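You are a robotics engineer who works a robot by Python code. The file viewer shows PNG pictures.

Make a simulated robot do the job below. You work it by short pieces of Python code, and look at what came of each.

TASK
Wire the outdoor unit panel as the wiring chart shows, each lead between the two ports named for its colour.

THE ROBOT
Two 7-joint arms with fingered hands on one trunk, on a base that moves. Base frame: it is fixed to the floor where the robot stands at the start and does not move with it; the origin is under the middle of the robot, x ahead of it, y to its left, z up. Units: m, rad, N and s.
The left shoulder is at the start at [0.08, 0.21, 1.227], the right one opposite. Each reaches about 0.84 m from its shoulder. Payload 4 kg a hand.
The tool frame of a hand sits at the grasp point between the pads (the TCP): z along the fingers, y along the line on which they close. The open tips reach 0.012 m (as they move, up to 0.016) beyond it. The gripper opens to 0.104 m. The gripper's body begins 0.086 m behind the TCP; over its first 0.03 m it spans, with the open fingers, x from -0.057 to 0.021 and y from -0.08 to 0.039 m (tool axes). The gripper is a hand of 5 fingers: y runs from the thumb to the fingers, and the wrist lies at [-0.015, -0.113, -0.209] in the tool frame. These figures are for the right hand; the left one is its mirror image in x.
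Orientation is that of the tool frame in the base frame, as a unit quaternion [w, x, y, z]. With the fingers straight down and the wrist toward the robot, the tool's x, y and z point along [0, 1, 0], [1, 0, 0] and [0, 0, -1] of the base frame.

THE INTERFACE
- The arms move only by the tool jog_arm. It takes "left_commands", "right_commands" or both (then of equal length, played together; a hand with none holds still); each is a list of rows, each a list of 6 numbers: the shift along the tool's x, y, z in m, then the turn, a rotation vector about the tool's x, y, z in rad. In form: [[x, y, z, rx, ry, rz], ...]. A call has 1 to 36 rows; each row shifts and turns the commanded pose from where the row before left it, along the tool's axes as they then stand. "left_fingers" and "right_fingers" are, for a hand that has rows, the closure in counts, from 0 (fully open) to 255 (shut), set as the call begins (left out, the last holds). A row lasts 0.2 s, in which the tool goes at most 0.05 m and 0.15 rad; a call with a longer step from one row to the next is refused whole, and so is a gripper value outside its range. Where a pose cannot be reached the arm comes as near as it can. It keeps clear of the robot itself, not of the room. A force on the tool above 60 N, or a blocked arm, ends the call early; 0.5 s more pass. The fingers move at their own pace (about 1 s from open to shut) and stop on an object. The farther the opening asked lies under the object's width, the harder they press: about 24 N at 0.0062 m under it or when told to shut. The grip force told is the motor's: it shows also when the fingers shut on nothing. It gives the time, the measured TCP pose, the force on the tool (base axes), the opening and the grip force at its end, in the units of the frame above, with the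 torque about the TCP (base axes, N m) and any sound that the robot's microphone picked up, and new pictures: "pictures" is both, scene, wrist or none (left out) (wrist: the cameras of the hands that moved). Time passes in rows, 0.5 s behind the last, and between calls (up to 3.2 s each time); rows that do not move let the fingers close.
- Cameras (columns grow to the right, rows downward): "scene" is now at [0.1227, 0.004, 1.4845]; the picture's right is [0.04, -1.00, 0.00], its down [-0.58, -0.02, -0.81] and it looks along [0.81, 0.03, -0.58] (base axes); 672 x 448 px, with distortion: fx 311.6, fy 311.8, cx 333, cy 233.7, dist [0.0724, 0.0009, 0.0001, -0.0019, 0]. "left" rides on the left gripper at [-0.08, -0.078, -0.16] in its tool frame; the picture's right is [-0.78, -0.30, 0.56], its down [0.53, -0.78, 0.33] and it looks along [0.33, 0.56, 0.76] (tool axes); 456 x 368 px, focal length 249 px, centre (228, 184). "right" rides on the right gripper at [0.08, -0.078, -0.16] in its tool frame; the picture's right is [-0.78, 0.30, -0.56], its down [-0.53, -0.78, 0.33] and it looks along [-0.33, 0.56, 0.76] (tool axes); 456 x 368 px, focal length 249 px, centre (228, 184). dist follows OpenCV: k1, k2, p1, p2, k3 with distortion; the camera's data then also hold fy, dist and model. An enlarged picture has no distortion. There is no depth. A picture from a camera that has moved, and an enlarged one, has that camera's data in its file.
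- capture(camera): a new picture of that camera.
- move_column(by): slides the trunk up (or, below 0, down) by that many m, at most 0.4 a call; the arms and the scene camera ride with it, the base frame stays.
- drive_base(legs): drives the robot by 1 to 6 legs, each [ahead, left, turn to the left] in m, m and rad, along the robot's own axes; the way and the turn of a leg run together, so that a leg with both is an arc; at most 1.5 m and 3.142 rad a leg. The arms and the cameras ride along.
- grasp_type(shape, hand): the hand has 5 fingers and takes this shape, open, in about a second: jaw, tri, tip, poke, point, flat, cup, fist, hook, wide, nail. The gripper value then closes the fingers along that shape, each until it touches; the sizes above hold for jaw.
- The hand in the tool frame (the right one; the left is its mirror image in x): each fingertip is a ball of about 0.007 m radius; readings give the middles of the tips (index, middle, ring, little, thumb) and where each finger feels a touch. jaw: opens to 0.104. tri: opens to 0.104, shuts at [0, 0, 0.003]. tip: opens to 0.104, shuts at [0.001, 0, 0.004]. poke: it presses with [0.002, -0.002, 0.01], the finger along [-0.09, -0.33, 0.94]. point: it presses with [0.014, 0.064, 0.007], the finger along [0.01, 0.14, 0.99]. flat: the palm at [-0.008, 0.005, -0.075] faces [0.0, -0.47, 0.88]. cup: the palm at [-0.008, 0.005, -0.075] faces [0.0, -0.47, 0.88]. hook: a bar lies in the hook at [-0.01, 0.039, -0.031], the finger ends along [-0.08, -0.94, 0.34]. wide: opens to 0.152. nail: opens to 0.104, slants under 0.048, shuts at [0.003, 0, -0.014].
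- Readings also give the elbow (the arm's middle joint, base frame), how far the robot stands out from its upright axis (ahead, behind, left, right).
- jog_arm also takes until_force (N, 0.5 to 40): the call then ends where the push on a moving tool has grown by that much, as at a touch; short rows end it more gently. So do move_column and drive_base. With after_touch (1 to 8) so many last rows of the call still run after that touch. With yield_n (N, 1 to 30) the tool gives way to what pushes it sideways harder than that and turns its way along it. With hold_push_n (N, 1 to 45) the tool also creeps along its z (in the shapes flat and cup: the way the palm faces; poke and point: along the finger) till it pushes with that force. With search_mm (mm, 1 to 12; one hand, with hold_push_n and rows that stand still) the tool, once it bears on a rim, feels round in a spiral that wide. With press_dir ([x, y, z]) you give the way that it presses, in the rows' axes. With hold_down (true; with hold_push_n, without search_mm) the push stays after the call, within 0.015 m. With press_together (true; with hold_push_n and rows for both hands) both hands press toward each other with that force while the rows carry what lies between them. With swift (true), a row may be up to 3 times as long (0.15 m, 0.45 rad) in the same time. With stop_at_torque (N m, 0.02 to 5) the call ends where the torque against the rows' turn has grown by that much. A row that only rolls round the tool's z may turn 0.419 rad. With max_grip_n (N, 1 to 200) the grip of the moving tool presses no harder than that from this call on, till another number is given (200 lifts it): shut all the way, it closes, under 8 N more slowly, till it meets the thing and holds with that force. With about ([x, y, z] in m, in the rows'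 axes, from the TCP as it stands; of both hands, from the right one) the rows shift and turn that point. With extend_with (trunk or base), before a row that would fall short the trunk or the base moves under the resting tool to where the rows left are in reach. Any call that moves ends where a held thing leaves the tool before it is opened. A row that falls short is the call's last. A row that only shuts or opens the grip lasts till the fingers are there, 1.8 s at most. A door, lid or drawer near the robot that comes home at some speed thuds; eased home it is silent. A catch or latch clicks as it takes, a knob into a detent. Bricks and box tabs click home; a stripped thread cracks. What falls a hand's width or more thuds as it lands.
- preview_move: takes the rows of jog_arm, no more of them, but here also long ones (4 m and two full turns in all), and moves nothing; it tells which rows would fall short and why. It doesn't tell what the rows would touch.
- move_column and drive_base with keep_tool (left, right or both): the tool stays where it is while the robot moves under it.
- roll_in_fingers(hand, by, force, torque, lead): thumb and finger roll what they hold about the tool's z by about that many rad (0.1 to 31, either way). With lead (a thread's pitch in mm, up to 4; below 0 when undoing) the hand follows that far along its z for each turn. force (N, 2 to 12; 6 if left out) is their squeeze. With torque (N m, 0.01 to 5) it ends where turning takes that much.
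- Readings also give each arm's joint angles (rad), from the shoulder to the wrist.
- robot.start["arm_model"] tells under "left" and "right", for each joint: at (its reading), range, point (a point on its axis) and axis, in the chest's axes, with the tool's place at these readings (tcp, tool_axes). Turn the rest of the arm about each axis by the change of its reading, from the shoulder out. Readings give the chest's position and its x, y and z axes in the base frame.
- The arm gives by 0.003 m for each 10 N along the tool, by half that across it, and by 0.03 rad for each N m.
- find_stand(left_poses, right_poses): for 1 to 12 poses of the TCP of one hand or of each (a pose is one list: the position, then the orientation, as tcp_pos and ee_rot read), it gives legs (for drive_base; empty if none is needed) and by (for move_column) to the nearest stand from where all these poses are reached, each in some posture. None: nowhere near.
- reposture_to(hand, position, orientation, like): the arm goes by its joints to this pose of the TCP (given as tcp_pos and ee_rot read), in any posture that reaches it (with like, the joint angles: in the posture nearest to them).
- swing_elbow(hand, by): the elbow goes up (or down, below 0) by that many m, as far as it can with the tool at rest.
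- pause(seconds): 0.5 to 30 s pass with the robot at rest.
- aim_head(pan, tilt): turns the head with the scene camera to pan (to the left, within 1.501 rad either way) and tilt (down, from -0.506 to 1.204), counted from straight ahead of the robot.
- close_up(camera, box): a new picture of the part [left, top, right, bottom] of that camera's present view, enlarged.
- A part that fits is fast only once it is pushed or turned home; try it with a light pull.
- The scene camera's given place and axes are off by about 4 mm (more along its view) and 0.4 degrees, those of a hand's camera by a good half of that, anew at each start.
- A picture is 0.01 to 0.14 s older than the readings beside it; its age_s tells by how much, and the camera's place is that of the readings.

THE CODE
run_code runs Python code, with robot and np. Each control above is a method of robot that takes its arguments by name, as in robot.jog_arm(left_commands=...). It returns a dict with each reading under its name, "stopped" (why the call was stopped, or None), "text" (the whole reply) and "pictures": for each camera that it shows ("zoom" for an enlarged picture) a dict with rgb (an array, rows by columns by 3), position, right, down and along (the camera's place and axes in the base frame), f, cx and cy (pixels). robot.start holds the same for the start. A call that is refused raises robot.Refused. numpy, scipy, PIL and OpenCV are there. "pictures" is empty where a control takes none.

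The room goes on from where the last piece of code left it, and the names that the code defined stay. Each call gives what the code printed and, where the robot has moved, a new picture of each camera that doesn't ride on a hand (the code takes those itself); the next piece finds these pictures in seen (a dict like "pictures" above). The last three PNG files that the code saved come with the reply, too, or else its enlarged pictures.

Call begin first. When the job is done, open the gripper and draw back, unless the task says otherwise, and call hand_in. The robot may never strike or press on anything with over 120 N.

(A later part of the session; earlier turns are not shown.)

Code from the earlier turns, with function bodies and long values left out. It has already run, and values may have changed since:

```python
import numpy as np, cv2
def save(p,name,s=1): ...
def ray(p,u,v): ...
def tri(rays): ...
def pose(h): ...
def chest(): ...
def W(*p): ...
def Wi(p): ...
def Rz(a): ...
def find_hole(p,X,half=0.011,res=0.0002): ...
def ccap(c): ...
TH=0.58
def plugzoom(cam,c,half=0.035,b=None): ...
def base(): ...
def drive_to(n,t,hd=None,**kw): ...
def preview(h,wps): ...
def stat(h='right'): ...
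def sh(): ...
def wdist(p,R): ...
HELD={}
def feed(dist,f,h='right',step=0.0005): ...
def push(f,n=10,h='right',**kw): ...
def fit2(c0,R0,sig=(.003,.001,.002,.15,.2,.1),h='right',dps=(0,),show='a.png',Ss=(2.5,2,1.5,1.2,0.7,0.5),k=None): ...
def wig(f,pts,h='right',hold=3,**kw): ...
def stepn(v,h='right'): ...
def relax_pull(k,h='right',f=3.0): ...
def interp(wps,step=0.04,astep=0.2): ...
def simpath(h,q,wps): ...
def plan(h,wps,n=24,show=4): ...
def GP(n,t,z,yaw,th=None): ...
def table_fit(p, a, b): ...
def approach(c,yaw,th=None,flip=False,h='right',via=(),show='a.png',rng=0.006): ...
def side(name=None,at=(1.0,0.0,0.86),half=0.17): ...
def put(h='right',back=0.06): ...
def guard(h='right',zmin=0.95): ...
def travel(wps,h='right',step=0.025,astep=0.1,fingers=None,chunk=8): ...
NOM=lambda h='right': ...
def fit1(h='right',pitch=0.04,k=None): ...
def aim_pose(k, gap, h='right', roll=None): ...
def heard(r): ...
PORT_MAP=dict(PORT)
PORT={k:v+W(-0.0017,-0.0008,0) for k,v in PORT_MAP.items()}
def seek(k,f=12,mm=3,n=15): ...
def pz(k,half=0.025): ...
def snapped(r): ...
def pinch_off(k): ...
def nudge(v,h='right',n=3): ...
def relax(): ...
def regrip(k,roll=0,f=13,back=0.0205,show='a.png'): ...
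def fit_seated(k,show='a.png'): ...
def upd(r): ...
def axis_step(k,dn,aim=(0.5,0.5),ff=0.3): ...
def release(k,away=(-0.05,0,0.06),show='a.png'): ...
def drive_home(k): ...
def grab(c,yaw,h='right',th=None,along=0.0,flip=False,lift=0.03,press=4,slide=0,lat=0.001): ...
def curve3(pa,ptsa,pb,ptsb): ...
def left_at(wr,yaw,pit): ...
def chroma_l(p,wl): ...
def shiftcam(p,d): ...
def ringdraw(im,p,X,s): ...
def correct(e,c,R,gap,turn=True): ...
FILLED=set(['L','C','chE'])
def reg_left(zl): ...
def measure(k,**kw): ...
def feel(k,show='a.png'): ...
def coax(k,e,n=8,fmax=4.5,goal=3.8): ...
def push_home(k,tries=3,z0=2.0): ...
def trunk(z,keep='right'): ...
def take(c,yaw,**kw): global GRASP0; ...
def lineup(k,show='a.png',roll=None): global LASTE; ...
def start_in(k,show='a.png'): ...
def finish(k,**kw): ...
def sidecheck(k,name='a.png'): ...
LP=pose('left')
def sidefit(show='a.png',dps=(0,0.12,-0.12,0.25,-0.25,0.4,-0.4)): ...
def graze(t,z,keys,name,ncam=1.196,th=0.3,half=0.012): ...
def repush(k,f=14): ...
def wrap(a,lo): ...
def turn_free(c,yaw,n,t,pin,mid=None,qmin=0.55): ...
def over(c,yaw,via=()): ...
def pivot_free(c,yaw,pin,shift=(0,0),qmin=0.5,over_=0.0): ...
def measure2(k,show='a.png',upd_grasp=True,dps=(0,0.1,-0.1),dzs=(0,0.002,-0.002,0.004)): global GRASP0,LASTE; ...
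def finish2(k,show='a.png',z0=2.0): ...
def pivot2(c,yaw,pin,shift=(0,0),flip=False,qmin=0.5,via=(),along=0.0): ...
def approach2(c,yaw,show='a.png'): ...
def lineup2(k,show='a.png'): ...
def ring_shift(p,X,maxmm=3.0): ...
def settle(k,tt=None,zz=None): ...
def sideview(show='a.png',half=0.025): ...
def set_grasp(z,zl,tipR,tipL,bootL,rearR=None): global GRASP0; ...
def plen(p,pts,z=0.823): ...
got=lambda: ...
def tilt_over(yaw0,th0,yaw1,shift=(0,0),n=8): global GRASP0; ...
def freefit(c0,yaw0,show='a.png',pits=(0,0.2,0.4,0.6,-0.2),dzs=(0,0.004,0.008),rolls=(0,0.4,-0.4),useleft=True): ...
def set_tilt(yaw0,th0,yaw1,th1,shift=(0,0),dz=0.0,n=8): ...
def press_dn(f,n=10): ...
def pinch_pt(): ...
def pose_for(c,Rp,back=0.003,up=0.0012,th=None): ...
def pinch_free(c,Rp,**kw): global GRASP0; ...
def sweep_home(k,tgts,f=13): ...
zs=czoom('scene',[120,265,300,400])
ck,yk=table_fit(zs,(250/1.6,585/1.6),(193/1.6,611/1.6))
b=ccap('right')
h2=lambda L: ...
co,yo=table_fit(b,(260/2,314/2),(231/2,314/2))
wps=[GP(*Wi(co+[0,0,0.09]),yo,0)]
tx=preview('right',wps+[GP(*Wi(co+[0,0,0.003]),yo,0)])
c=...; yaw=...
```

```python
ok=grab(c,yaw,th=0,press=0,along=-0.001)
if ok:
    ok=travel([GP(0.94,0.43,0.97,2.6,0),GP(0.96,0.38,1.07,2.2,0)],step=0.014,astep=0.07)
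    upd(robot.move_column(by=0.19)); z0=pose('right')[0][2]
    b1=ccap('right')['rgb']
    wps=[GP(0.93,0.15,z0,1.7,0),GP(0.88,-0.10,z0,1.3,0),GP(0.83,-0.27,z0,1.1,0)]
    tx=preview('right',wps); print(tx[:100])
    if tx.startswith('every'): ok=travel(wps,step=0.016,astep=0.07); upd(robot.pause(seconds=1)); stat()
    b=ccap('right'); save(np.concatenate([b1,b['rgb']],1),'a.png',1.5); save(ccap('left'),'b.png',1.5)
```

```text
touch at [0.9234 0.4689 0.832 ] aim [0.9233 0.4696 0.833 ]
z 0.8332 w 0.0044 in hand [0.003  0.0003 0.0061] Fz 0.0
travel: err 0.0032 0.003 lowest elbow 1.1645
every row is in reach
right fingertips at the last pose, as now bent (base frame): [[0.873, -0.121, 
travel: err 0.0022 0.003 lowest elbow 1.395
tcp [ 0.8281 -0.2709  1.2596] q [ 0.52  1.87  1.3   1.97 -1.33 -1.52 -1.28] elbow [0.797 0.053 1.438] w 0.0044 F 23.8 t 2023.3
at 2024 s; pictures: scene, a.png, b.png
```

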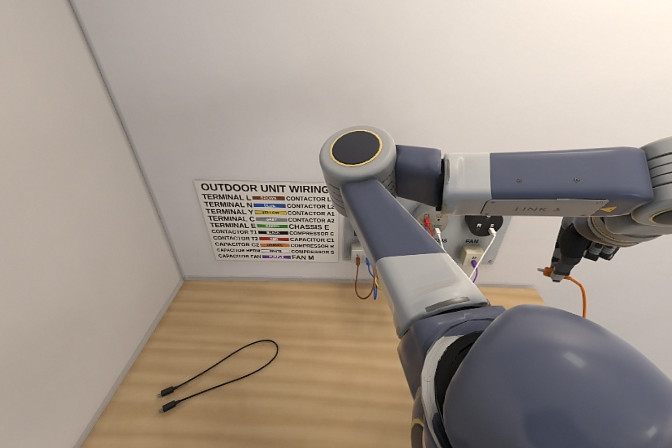

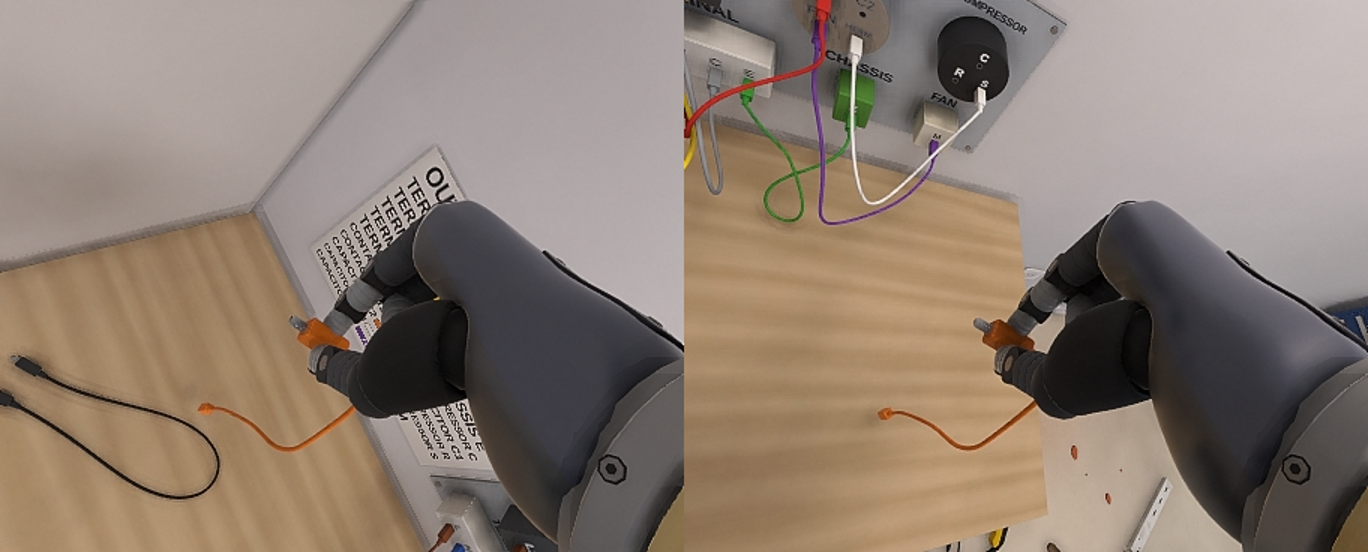

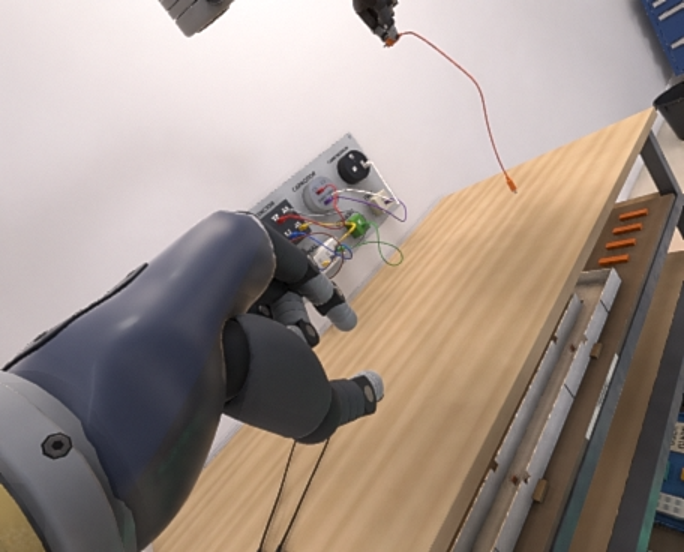

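```python
upd(robot.move_column(by=-0.09)); z1=pose('right')[0][2]
travel([GP(0.86,-0.19,z1-0.03,1.1,0)],step=0.012)
upd(robot.move_column(by=-0.09))
wps=[GP(0.90,-0.08,0.96,1.1,0),GP(0.94,0.03,0.86,1.1,0)]
tx=preview('right',wps); print(tx[:100])
if tx.startswith('every') and travel(wps,step=0.014):
    c,yaw=put(back=0.10)
b=ccap('right'); save(b,'a.png',2); stat()
```

```text
travel: err 0.0017 0.003 lowest elbow 1.309
every row is in reach
right fingertips at the last pose, as now bent (base frame): [[0.93, 0.194, 0.
travel: err 0.0043 0.006 lowest elbow 1.1068
put at [0.9412 0.0333 0.8272] yaw 1.11 z 0.8324
tcp [0.9379 0.0318 0.9323] q [-0.5   1.46  1.64  1.87 -1.33 -0.9  -0.18] elbow [0.597 0.254 1.15 ] w 0.0269 F 0.0 t 2045.8
at 2046 s; pictures: scene, a.png
```

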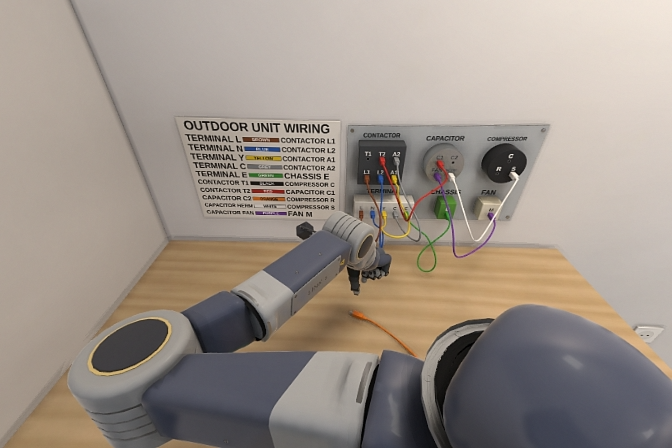

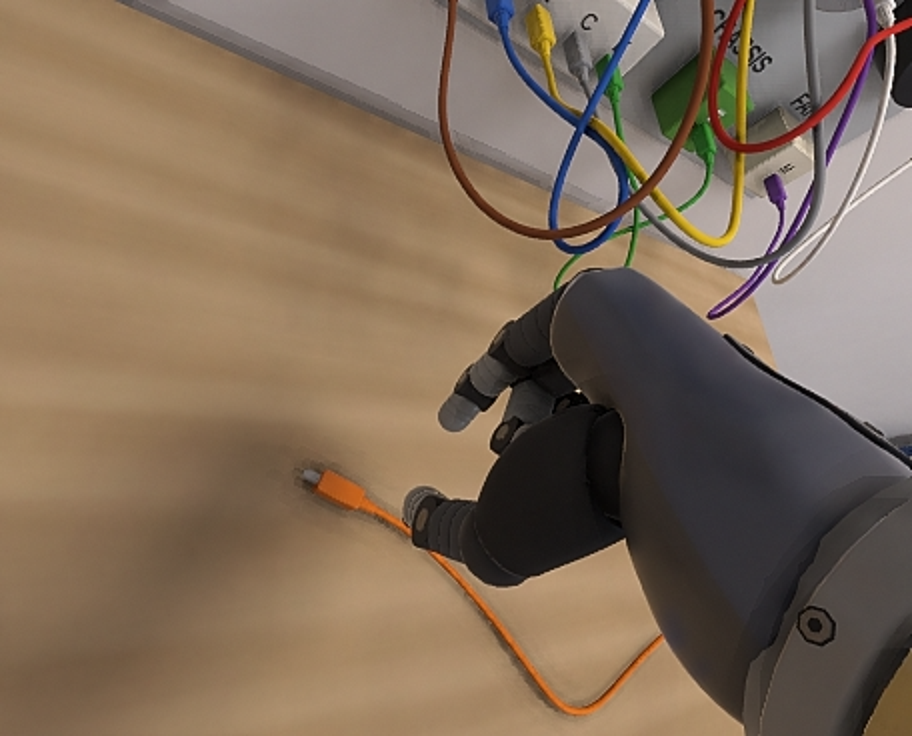

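```python
co,yo=table_fit(b,(340/2,490/2),(303/2,473/2))
wps=[GP(0.88,0.2,0.99,1.5,0.3),GP(*Wi(ck+[0,0,0.08]),yk)]
tx=preview('right',wps+[GP(*Wi(ck+[0,0,0.003]),yk)]); print(tx[:200])
if tx.startswith('every') and travel(wps,step=0.02,astep=0.08):
    c,yaw,q=approach2(ck,yk); stat()
```

```text
[0.9406 0.0314 0.8272] 1.13
every row is in reach
right fingertips at the last pose, as now bent (base frame): [[0.729, 0.627, 0.826], [0.733, 0.585, 0.863], [0.742, 0.569, 0.861], [0.75, 0.558, 0.861], [0.698, 0.601, 0.826]]
travel: err 0.0064 0.004 lowest elbow 1.1483
fit [0.8101 0.4766 0.8272] yaw 2.109 q 0.87
off target right 0.0033 0.005
fit [0.8102 0.4768 0.8272] yaw 2.111 q 0.82
tcp [0.8066 0.4729 0.8497] q [-0.83  1.34  1.86  1.3  -0.52 -0.87 -0.57] elbow [0.492 0.258 1.117] w 0.0269 F 0.1 t 2056.4
at 2056 s; pictures: scene, a.png
```

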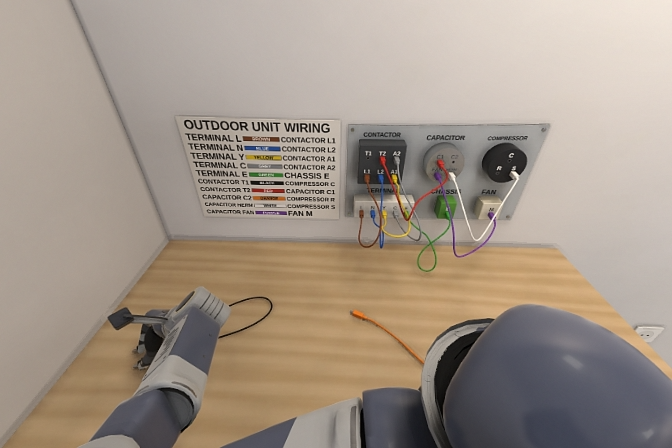

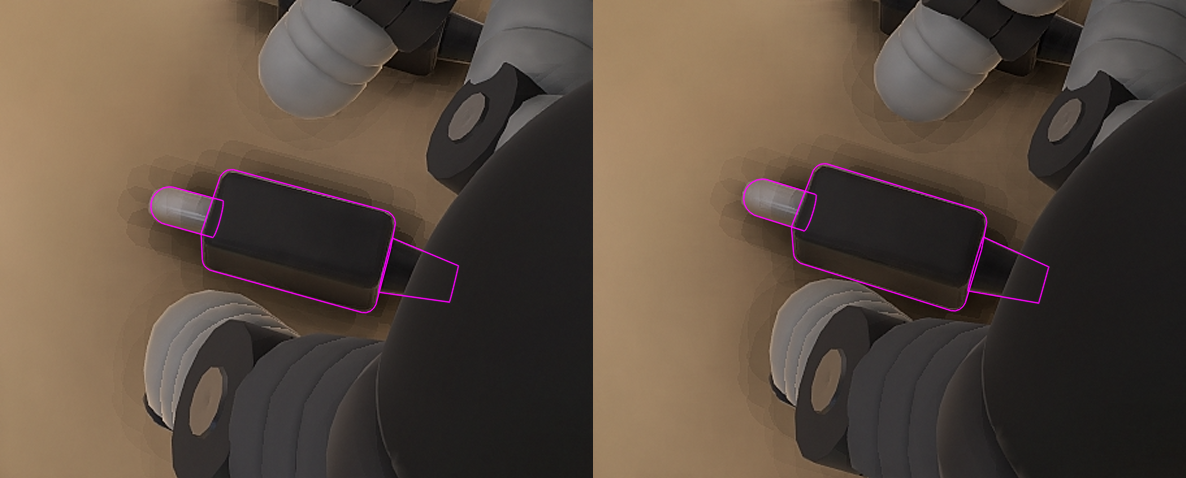

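```python
k='T1'
ok=take(c,yaw,lift=0.02)
if ok:
    ok=travel([GP(0.84,0.40,0.98,1.8),GP(0.90,0.22,1.10,1.0)],step=0.014,astep=0.07)
    upd(robot.move_column(by=0.06))
    ok=ok and travel([GP(0.97,0.02,1.17,0.6),GP(1.0,-0.06,1.18,0.5),GP(1.11,0.02,1.155,0.5)],step=0.014,astep=0.07); stat()
    wl=[(W(0.66,0.34,1.05),LP[1]),(W(0.84,0.31,1.07),LP[1])]; tx=preview('left',wl); print(tx[:100])
    if tx.startswith('every'): travel(wl,h='left')
    z,zl=sideview(); save(ccap('left'),'c.png',1.5)
```

```text
touch at [0.8148 0.4734 0.8335] aim [0.8137 0.473  0.833 ]
z 0.8312 w 0.0057 in hand [ 0.0022 -0.0017  0.0063] Fz 2.2
travel: err 0.0015 0.006 lowest elbow 1.1722
travel: err 0.0023 0.004 lowest elbow 1.2778
tcp [1.1086 0.0192 1.1566] q [-0.15  1.7   1.42  1.4  -1.62 -0.89  0.77] elbow [0.687 0.217 1.279] w 0.0063 F 10.9 t 2083.8
every row is in reach
left fingertips at the last pose, as now bent (base frame): [[0.784, 0.445, 1.
travel: err 0.0035 0.003 lowest elbow 0.977
reg [1.8179 0.0555] 1 -> mm [0.6877 0.021 ]
at 2089 s; pictures: scene, a.png, b.png, c.png
```

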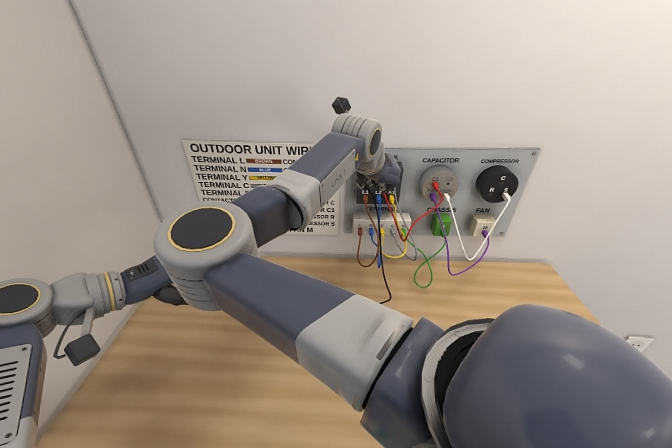

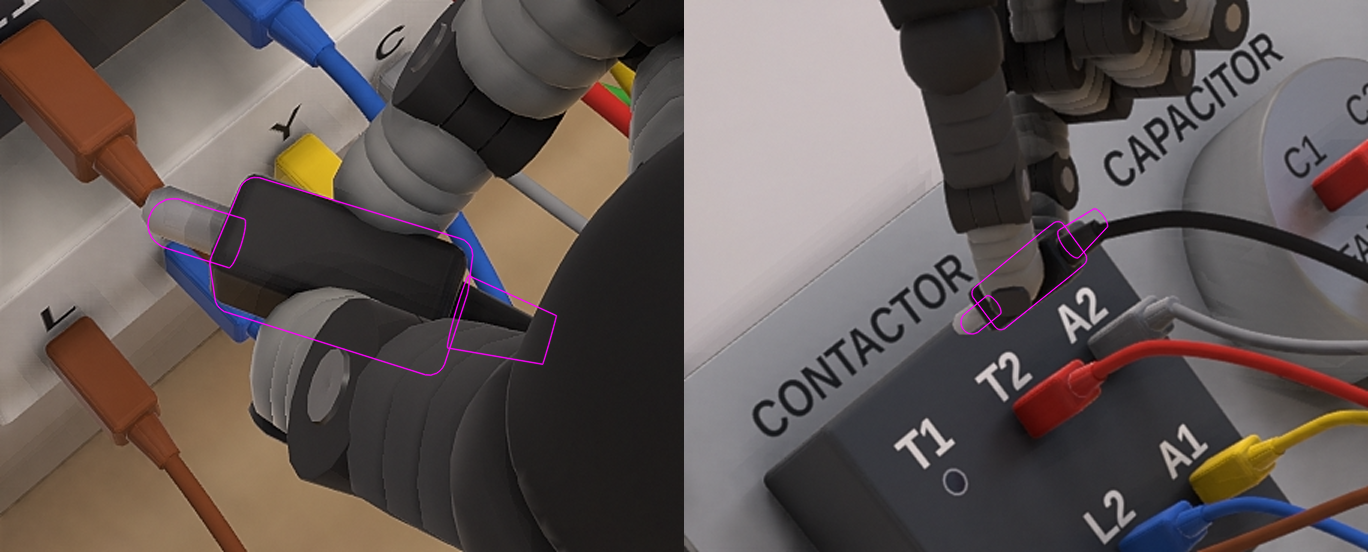

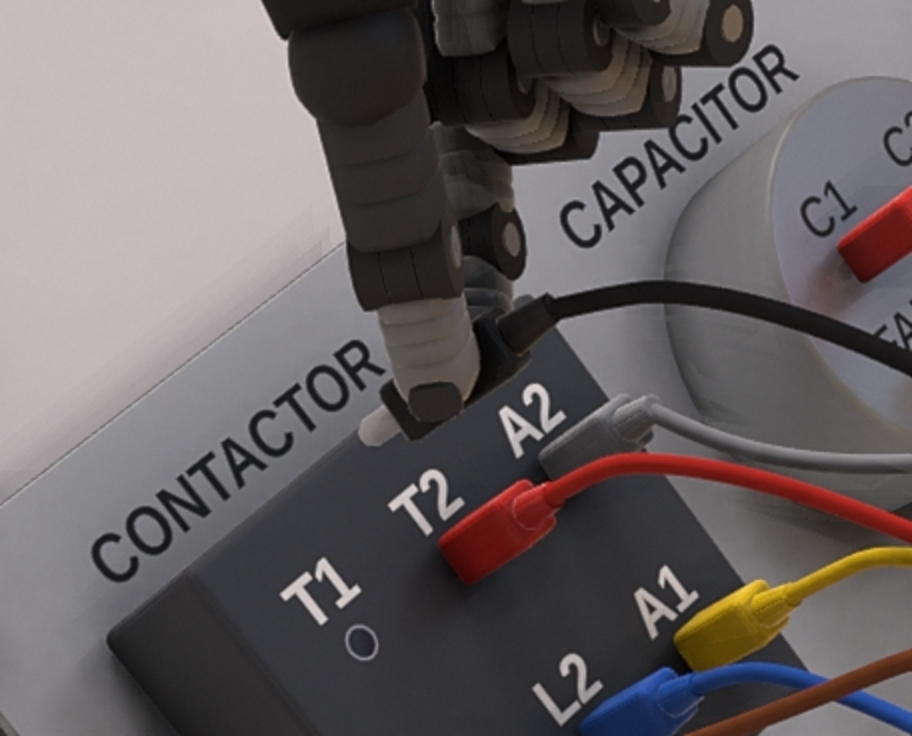

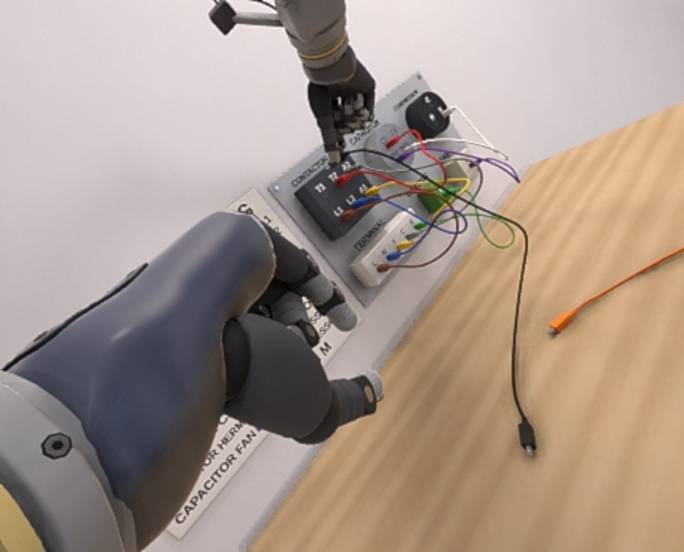

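```python
cl,Rl=HELD['right']; HELD['right']=(cl,Rl@Rz(-0.05))
set_grasp(z,zl,(144/1.5,203/1.5),(360/2,436/2),(548/2,308/2))
travel([GP(1.125,0.012,1.145,0),aim_pose(k,0.03)],step=0.008,astep=0.05)
e=lineup(k,show='b.png'); sidecheck(k); print(pinch_off(k))
```

```text
tip shift [0.8 1.3 1.8] [0.0006 0.0006] len 0.0444 pitch 0.078 was [0.445 0.003 0.003]
held [ 3.5 -2.5  6.9]
travel: err 0.0021 0.006 lowest elbow 1.232
held [ 1.8 -2.5  6. ] tip-hole [-14.1   0.9  -0.4] yaw,pitch [ 0.044 -0.004] q 0.4 ring [0.2 0.5 0. ] 0.57 left [ 0.  -0.3] 1 g 11.1
held [ 2.1 -4.5  6.2] tip-hole [-4.2 -0.6 -1.2] yaw,pitch [0.001 0.002] q 0.49 ring [0.7 1.7 0. ] 0.41 left [0. 0.] 0 g 10.5
held [ 2.5 -1.5  6.4] tip-hole [-3.4  0.2 -1.1] yaw,pitch [0.054 0.001] q 0.47 ring [0.8 0.4 0. ] 0.49 left [0. 0.] 0 g 10.8
held [ 2.2 -2.5  6.2] tip-hole [-3.4  0.6  1.6] yaw,pitch [-0.01  -0.002] q 0.46 ring [0.4 0.7 0. ] 0.4 left [0. 0.] 0 g 11.1
[-25.6033   1.103    3.733 ]
at 2098 s; pictures: scene, b.png, a.png
```

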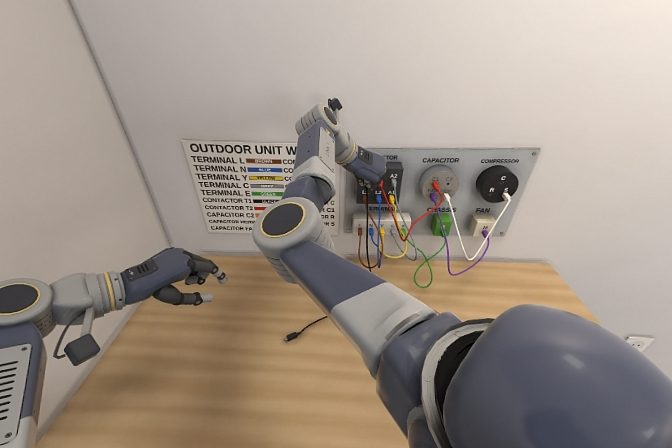

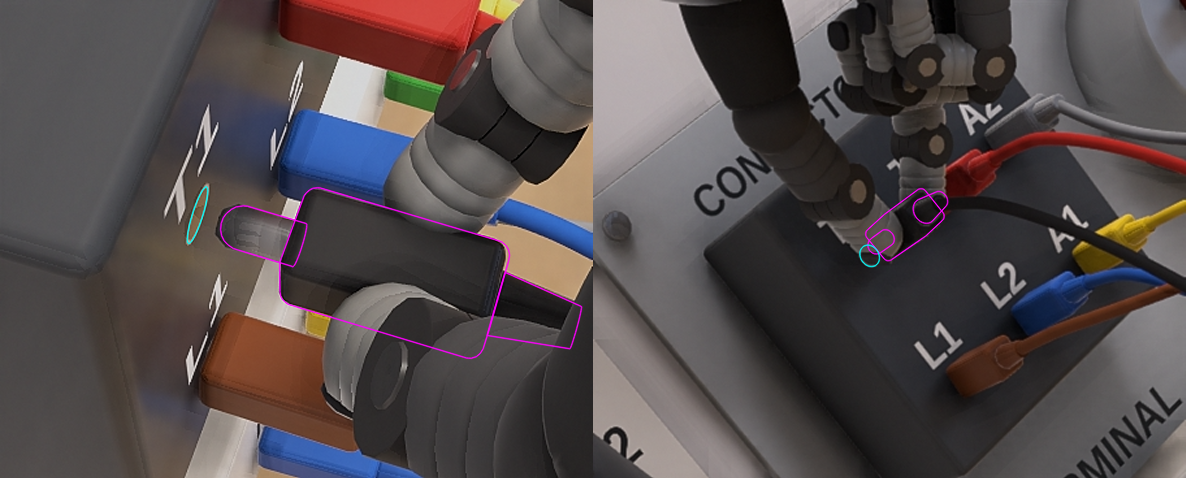

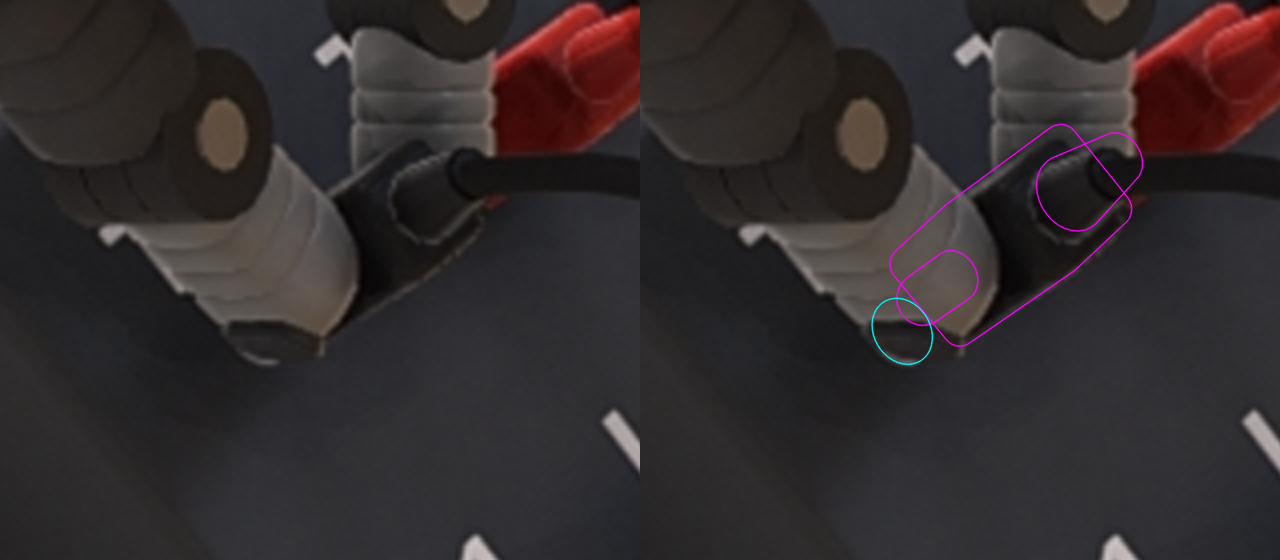

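```python
def finish3(k,z0=2.0,show='a.png'):
    ok=push_home(k,z0=z0,tries=2) or sweep_home(k,[(0.8,z0-0.8),(0.0,z0+0.5),(1.8,z0-1.2)])
    if ok: settle(k); release(k,show=show); FILLED.add(k)
    else: save(np.concatenate([pz(k)['rgb'],plugzoom('left',PORT[k],0.03)['rgb']],1),show,1.3)
    print(k,'snap',ok); return ok
e=start_in(k,show='b.png')
if e[0]>1.6: finish3(k,z0=2.7)
```

```text
first touch: tip by arm [1.4 0.8 2. ] F [-0.3  0.7  0.4] pinch [-21.5   1.4   3.6]
held [ 2.2 -2.8  6.2] tip-hole [1.6 0.5 2. ] yaw,pitch [-0.047 -0.003] q 0.47 ring [0.3 0.5 0. ] 0.46 left [0. 0.] 0 g 17.9
  tip [3.1 1.8 2.9] F [-1.5  0.2 -0. ] g 11.2
  tip [2.  1.8 3. ] F [-0.8  1.2 -0. ] g 10.1
  tip [2.  2.  2.8] F [-1.1  0.9  0.2] g 10.5
  tip [4.  2.5 3.8] F [-2.1  0.3  0. ] g 24.1
  tip [4.4 2.2 3.5] F [-4.2  0.5  0.5] g 24.2
held [ 1.8 -1.9  6. ] tip-hole [2.9 0.9 3.5] yaw,pitch [-0.103 -0.003] q 0.29 ring [ 1.4 -0.5  0. ] 0.44 left [0. 0.] 0 g 24.2
moved [2.6475 0.0294 0.1   ] F [-10.3303  -0.3676   2.6   ] [-9.7188 -0.0209  2.18  ] w 0.0048 24.1
  pinch [-17.3   3.5   6.3]
moved [ 2.0759 -0.8835 -3.4   ] F [-9.6425  0.6258  2.5   ] [-10.5349   1.2547   2.87  ] w 0.0048 24.4
  pinch [-14.9   2.1   3.3]
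>> 2114.4 heard: snap
moved [ 2.1199 -0.0785 -1.2   ] F [-12.8187   1.6067   3.4   ] [-12.772    2.3706   4.09  ] w 0.005 23.3
['heard: snap']
[-12.1   2.2   2.8]
moved [ 0.1968 -0.0356  0.2   ] F [-13.4363   2.1249   2.3   ] [-12.6854   1.6131   2.32  ] w 0.0049 23.5
moved [0.1162 0.0806 0.2   ] F [-13.9451   0.9974   0.6   ] [-13.7776   0.7435   1.57  ] w 0.0048 23.9
  settle pinch [-12.5   2.4   2.6]
T1 snap True
at 2125 s; pictures: scene, b.png, a.png
```

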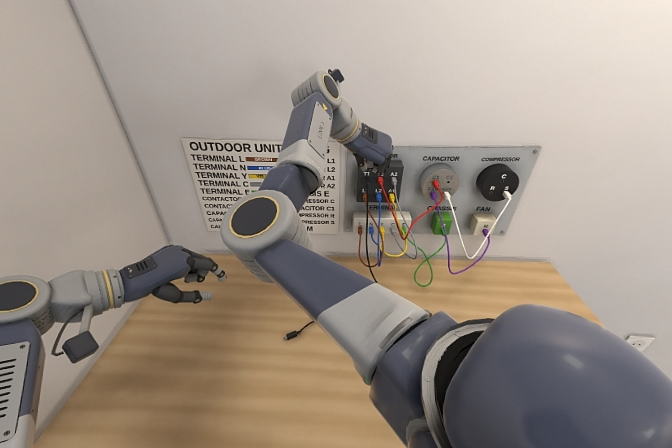

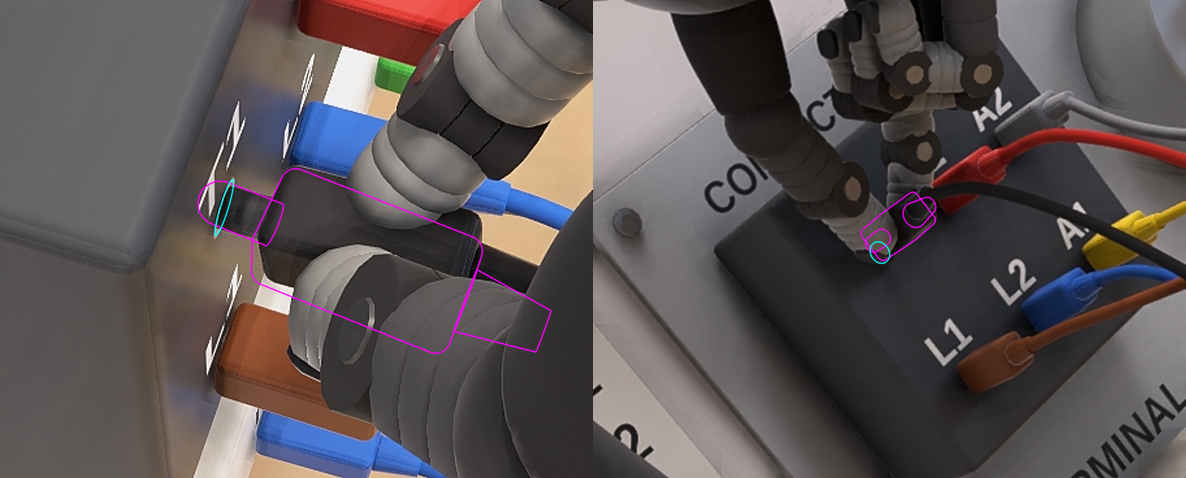

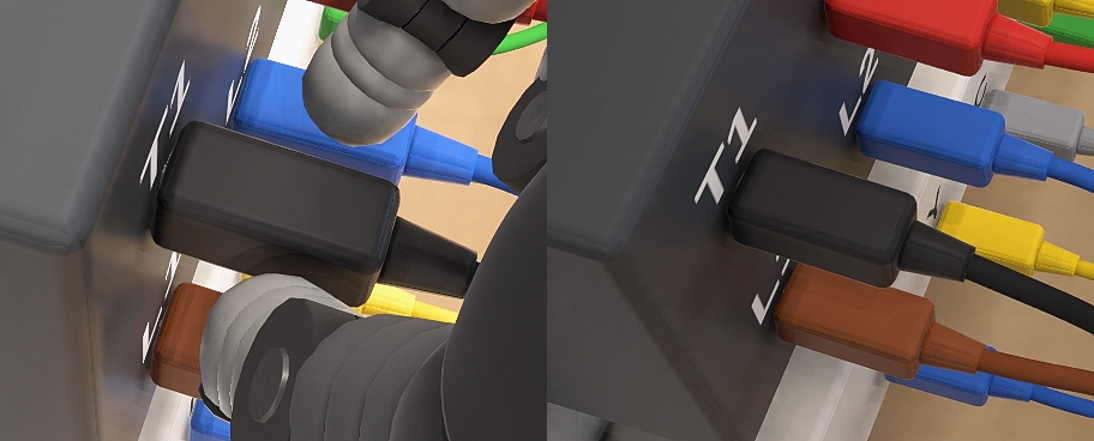

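```python
travel([GP(1.02,0.05,1.19,0.3),GP(0.92,0.10,1.10,0.9)])
travel([(W(0.70,0.36,1.06),LP[1])],h='left')
print(base()); r=drive_to(0.318,-0.12,0.774); print(base()); stat(); stat('left')
b=ccap('right'); save(b,'a.png',2)
```

```text
travel: err 0.0044 0.007 lowest elbow 1.239
travel: err 0.0027 0.002 lowest elbow 0.9932
(array([0.3227, 0.0608]), np.float64(0.774018322804962))
base (array([ 0.3163, -0.1204]), np.float64(0.7710772257637233))
(array([ 0.3163, -0.1204]), np.float64(0.7710772257637233))
tcp [ 0.9164 -0.0793  1.0996] q [-0.74  1.6   1.45  2.14 -1.13 -0.98  0.1 ] elbow [0.515 0.084 1.241] w 0.0171 F 0.0 t 2133.8
tcp [0.6948 0.1779 1.0615] q [-0.17  0.69  0.1   1.39  1.28 -1.69 -1.08] elbow [0.37  0.181 0.994] w 0.0243 F 0.0 t 2133.8
at 2134 s; pictures: scene, a.png
```

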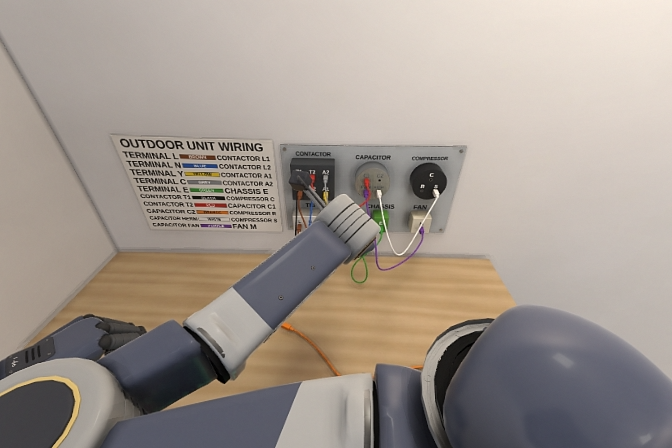

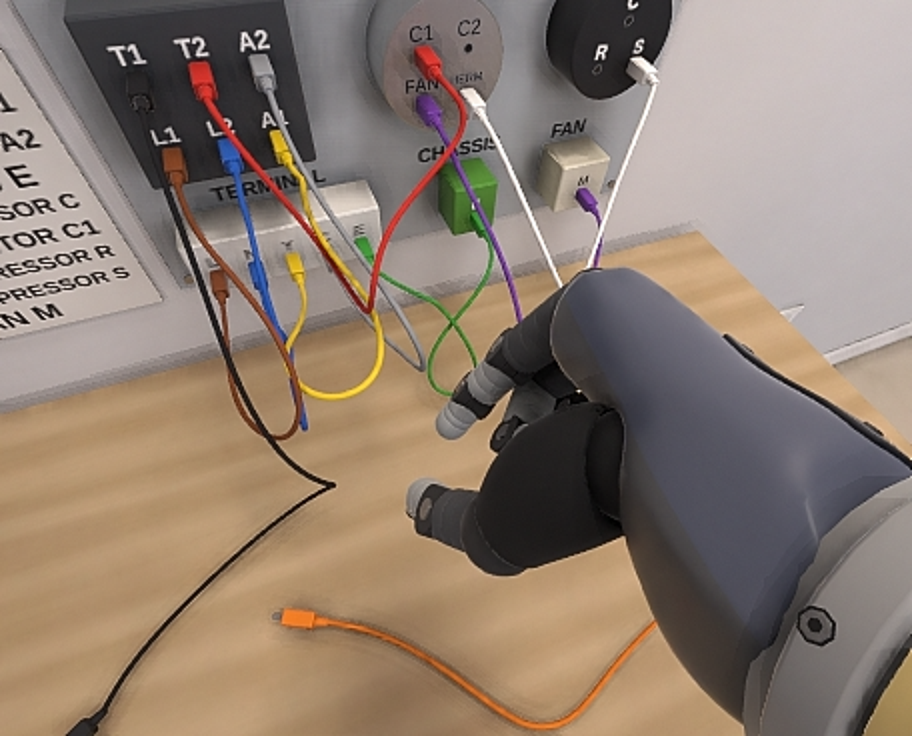

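```python
co2,yo2=table_fit(b,(298/2,618/2),(273/2,616/2)); print('before',Wi(co),yo)
for kk in ('C2','R','cC'):
    zz=plugzoom('right',PORT_MAP[kk],0.03); f=find_hole(zz,PORT_MAP[kk],0.009); print(kk,None if not f else ((Wi(f[0])-Wi(PORT_MAP[kk]))*1000).round(1), ((Wi(PORT[kk])-Wi(PORT_MAP[kk]))*1000).round(1))
wl=[(W(0.64,0.30,1.04),LP[1])]; tx=preview('left',wl); print(tx[:60])
if tx.startswith('every'): travel(wl,h='left')
upd(robot.move_column(by=-0.06))
wps=[GP(*Wi(co2+[0,0,0.08]),yo2)]
tx=preview('right',wps+[GP(*Wi(co2+[0,0,0.003]),yo2)]); print(tx[:60])
if tx.startswith('every') and travel(wps,step=0.02,astep=0.08):
    c,yaw,q=approach2(co2,yo2); stat()
```

```text
[0.9425 0.0312 0.8272] 1.11
before [0.9406 0.0314 0.8272] 1.129409448800471
C2 [ 0.  -0.9  0.6] [-1.7 -0.8  0. ]
R [ 0.  -0.9  0.8] [-1.7 -0.8  0. ]
cC [-0.  -0.9  0.8] [-1.7 -0.8  0. ]
every row is in reach
left fingertips at the last pose, as n
travel: err 0.003 0.003 lowest elbow 1.0119
every row is in reach
right fingertips at the last pose, as 
travel: err 0.0056 0.007 lowest elbow 1.0908
fit [0.9405 0.0317 0.8272] yaw 1.091 q 0.71
fit [0.9402 0.0316 0.8272] yaw 1.093 q 0.92
tcp [0.9363 0.0322 0.8483] q [-0.83  1.15  1.85  1.74 -0.61 -0.64  0.15] elbow [0.494 0.059 1.064] w 0.022 F 0.0 t 2142.4
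at 2142 s; pictures: scene, a.png
```

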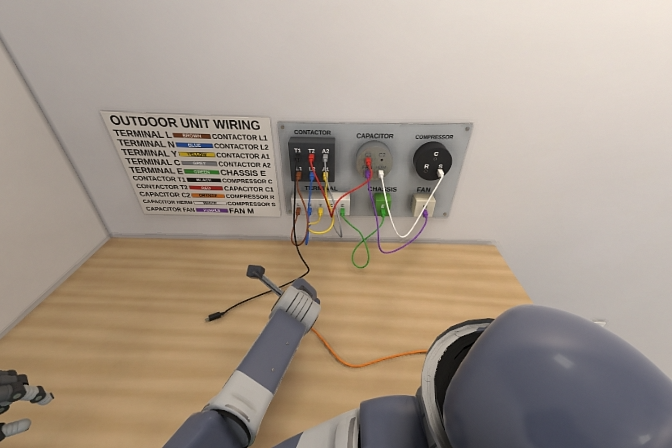

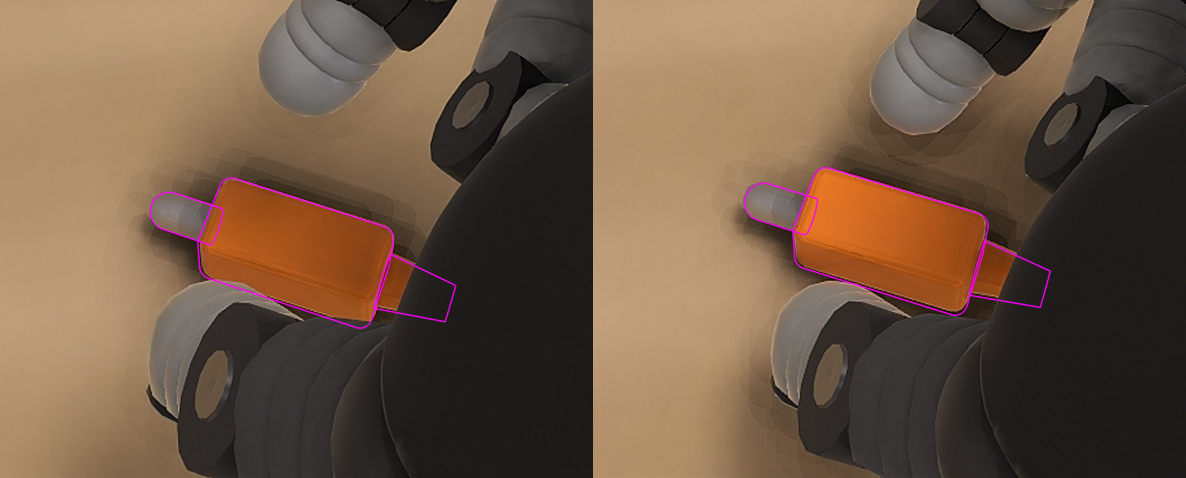

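```python
k='R'
ok=take(c,yaw,lift=0.02)
if ok:
    ok=travel([GP(0.92,-0.06,0.99,0.9),GP(0.94,-0.20,1.10,0.5)],step=0.014,astep=0.07)
    upd(robot.move_column(by=0.15)); z0=pose('right')[0][2]
    ok=ok and travel([GP(1.02,-0.32,z0,0.3)],step=0.012,astep=0.07); upd(robot.pause(seconds=2)); stat()
    wl=[(W(0.80,0.16,1.10),LP[1])]; tx=preview('left',wl); print(tx[:100])
    if tx.startswith('every'): travel(wl,h='left')
    b=ccap('right'); bl=ccap('left'); sc=ccap('scene'); save(b,'a.png',1.5); save(bl,'b.png',1.5)
```

```text
touch at [0.9408 0.0277 0.8319] aim [0.9388 0.0267 0.833 ]
z 0.8316 w 0.006 in hand [-0.0006 -0.      0.0049] Fz 2.0
travel: err 0.0016 0.005 lowest elbow 1.1207
travel: err 0.0014 0.007 lowest elbow 1.372
tcp [ 1.0199 -0.3192  1.2489] q [-0.02  1.74  1.37  1.74 -1.46 -0.95  0.42] elbow [0.714 0.006 1.373] w 0.0063 F 10.4 t 2165.5
every row is in reach
left fingertips at the last pose, as now bent (base frame): [[0.772, 0.289, 1.
travel: err 0.0019 0.003 lowest elbow 1.1089
at 2169 s; pictures: scene, a.png, b.png
```

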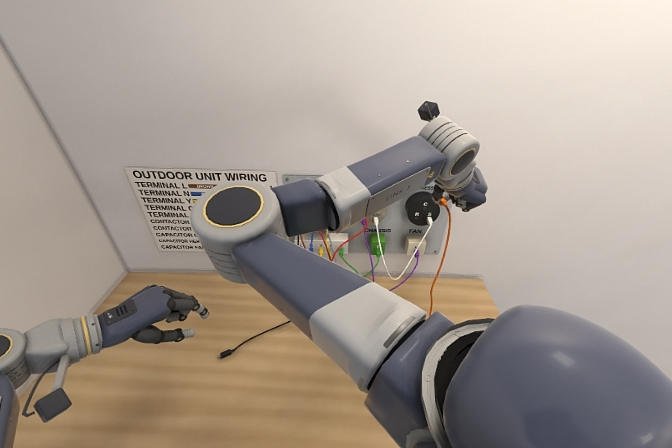

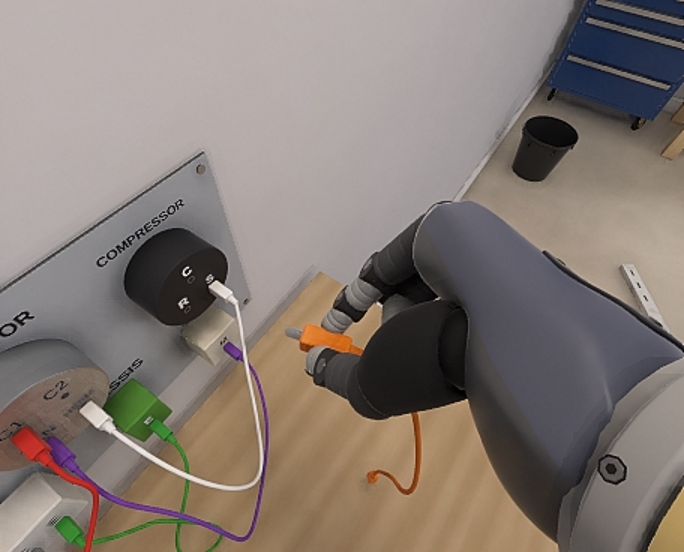

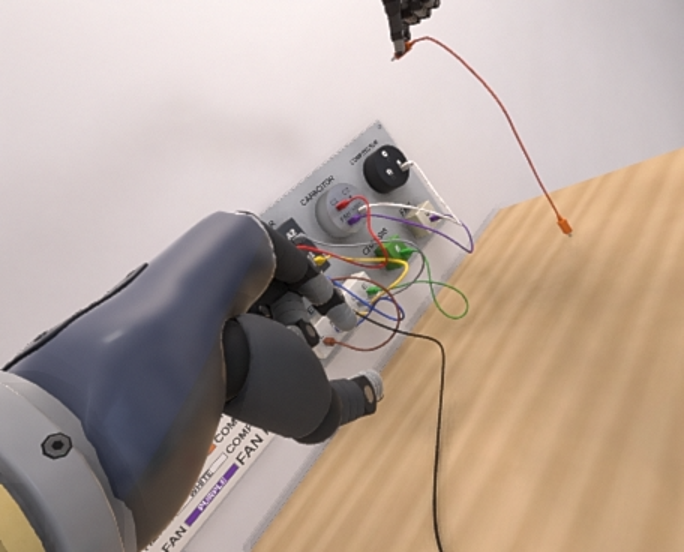

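```python
P,err=tri([ray(b,372/1.5,477/1.5),ray(bl,564/1.5,226/1.5)]); Pw=Wi(P); p=Wi(pose('right')[0]); print('free plug',Pw,err,'rel',Pw-p)
travel([GP(p[0]+0.98-Pw[0],p[1]-0.315-Pw[1],p[2],0.3)],step=0.006); upd(robot.pause(seconds=2))
upd(robot.move_column(by=-float(Pw[2]-0.022-0.821)-0.002)); p=Wi(pose('right')[0]); print(p)
travel([GP(p[0]-0.01,p[1]-0.04,p[2]-0.012,0.3),GP(p[0]-0.015,p[1]-0.085,p[2]-0.06,0.3)],step=0.008,astep=0.05)
trunk(1.22,keep='right'); p=Wi(pose('right')[0])
b=ccap('right'); bl=ccap('left'); save(b,'a.png',1.5); save(bl,'b.png',1.5); stat()
```

```text
free plug [ 0.9622 -0.3383  0.8676] [0.001113075465670749, 0.0011130754656706432] rel [-0.0572 -0.0194 -0.3812]
travel: err 0.0018 0.006 lowest elbow 1.3692
[ 1.0366 -0.2971  1.2231]
travel: err 0.0019 0.005 lowest elbow 1.3252
chest z 1.2222 left z 0.9953
tcp [ 1.0232 -0.3816  1.1629] q [ 0.18  1.8   1.39  1.66 -1.4  -0.99  0.26] elbow [ 0.751 -0.036  1.29 ] w 0.0066 F 10.8 t 2180.7
at 2181 s; pictures: scene, a.png, b.png
```

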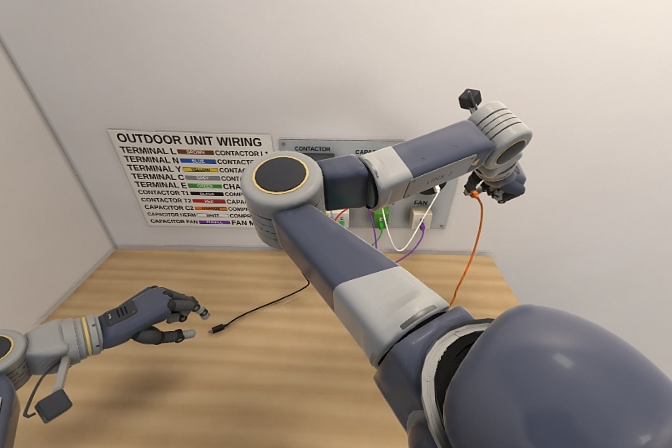

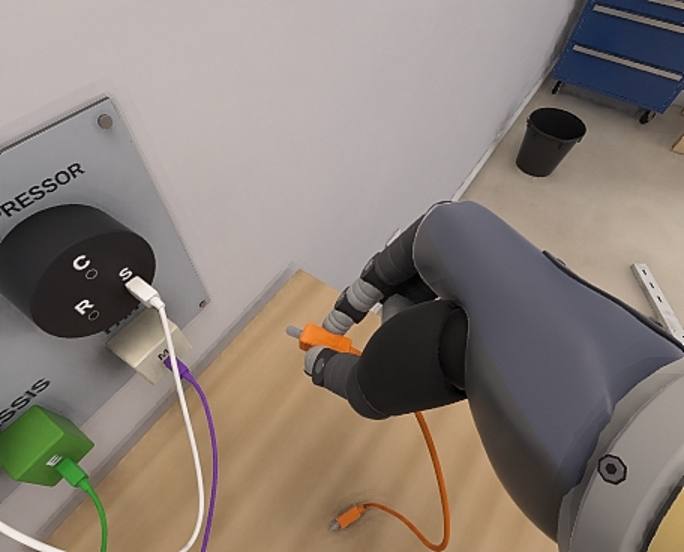

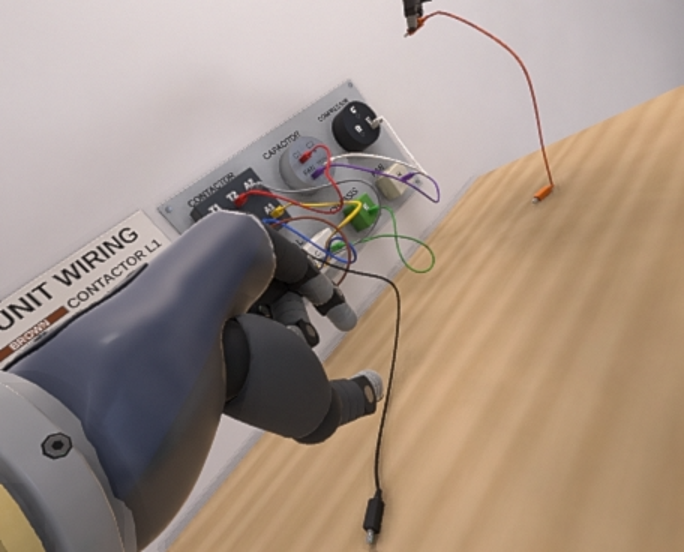

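```python
k='R'
print(stat())
travel([GP(1.11,-0.33,1.12,0.45)],step=0.008)
print(stat())
z,zl=sideview()
```

```text
tcp [ 1.0232 -0.3816  1.1629] q [ 0.18  1.8   1.39  1.66 -1.4  -0.99  0.26] elbow [ 0.751 -0.036  1.29 ] w 0.0066 F 10.8 t 2180.7
None
travel: err 0.0012 0.007 lowest elbow 1.2625
tcp [ 1.1102 -0.331   1.1194] q [ 0.23  1.7   1.49  1.39 -1.34 -0.9   0.36] elbow [ 0.763 -0.046  1.262] w 0.0057 F 10.7 t 2185.2
None
reg [-1.249   0.9428] 2 -> mm [-0.6161  0.4651]
at 2185 s; pictures: scene, a.png, b.png
```

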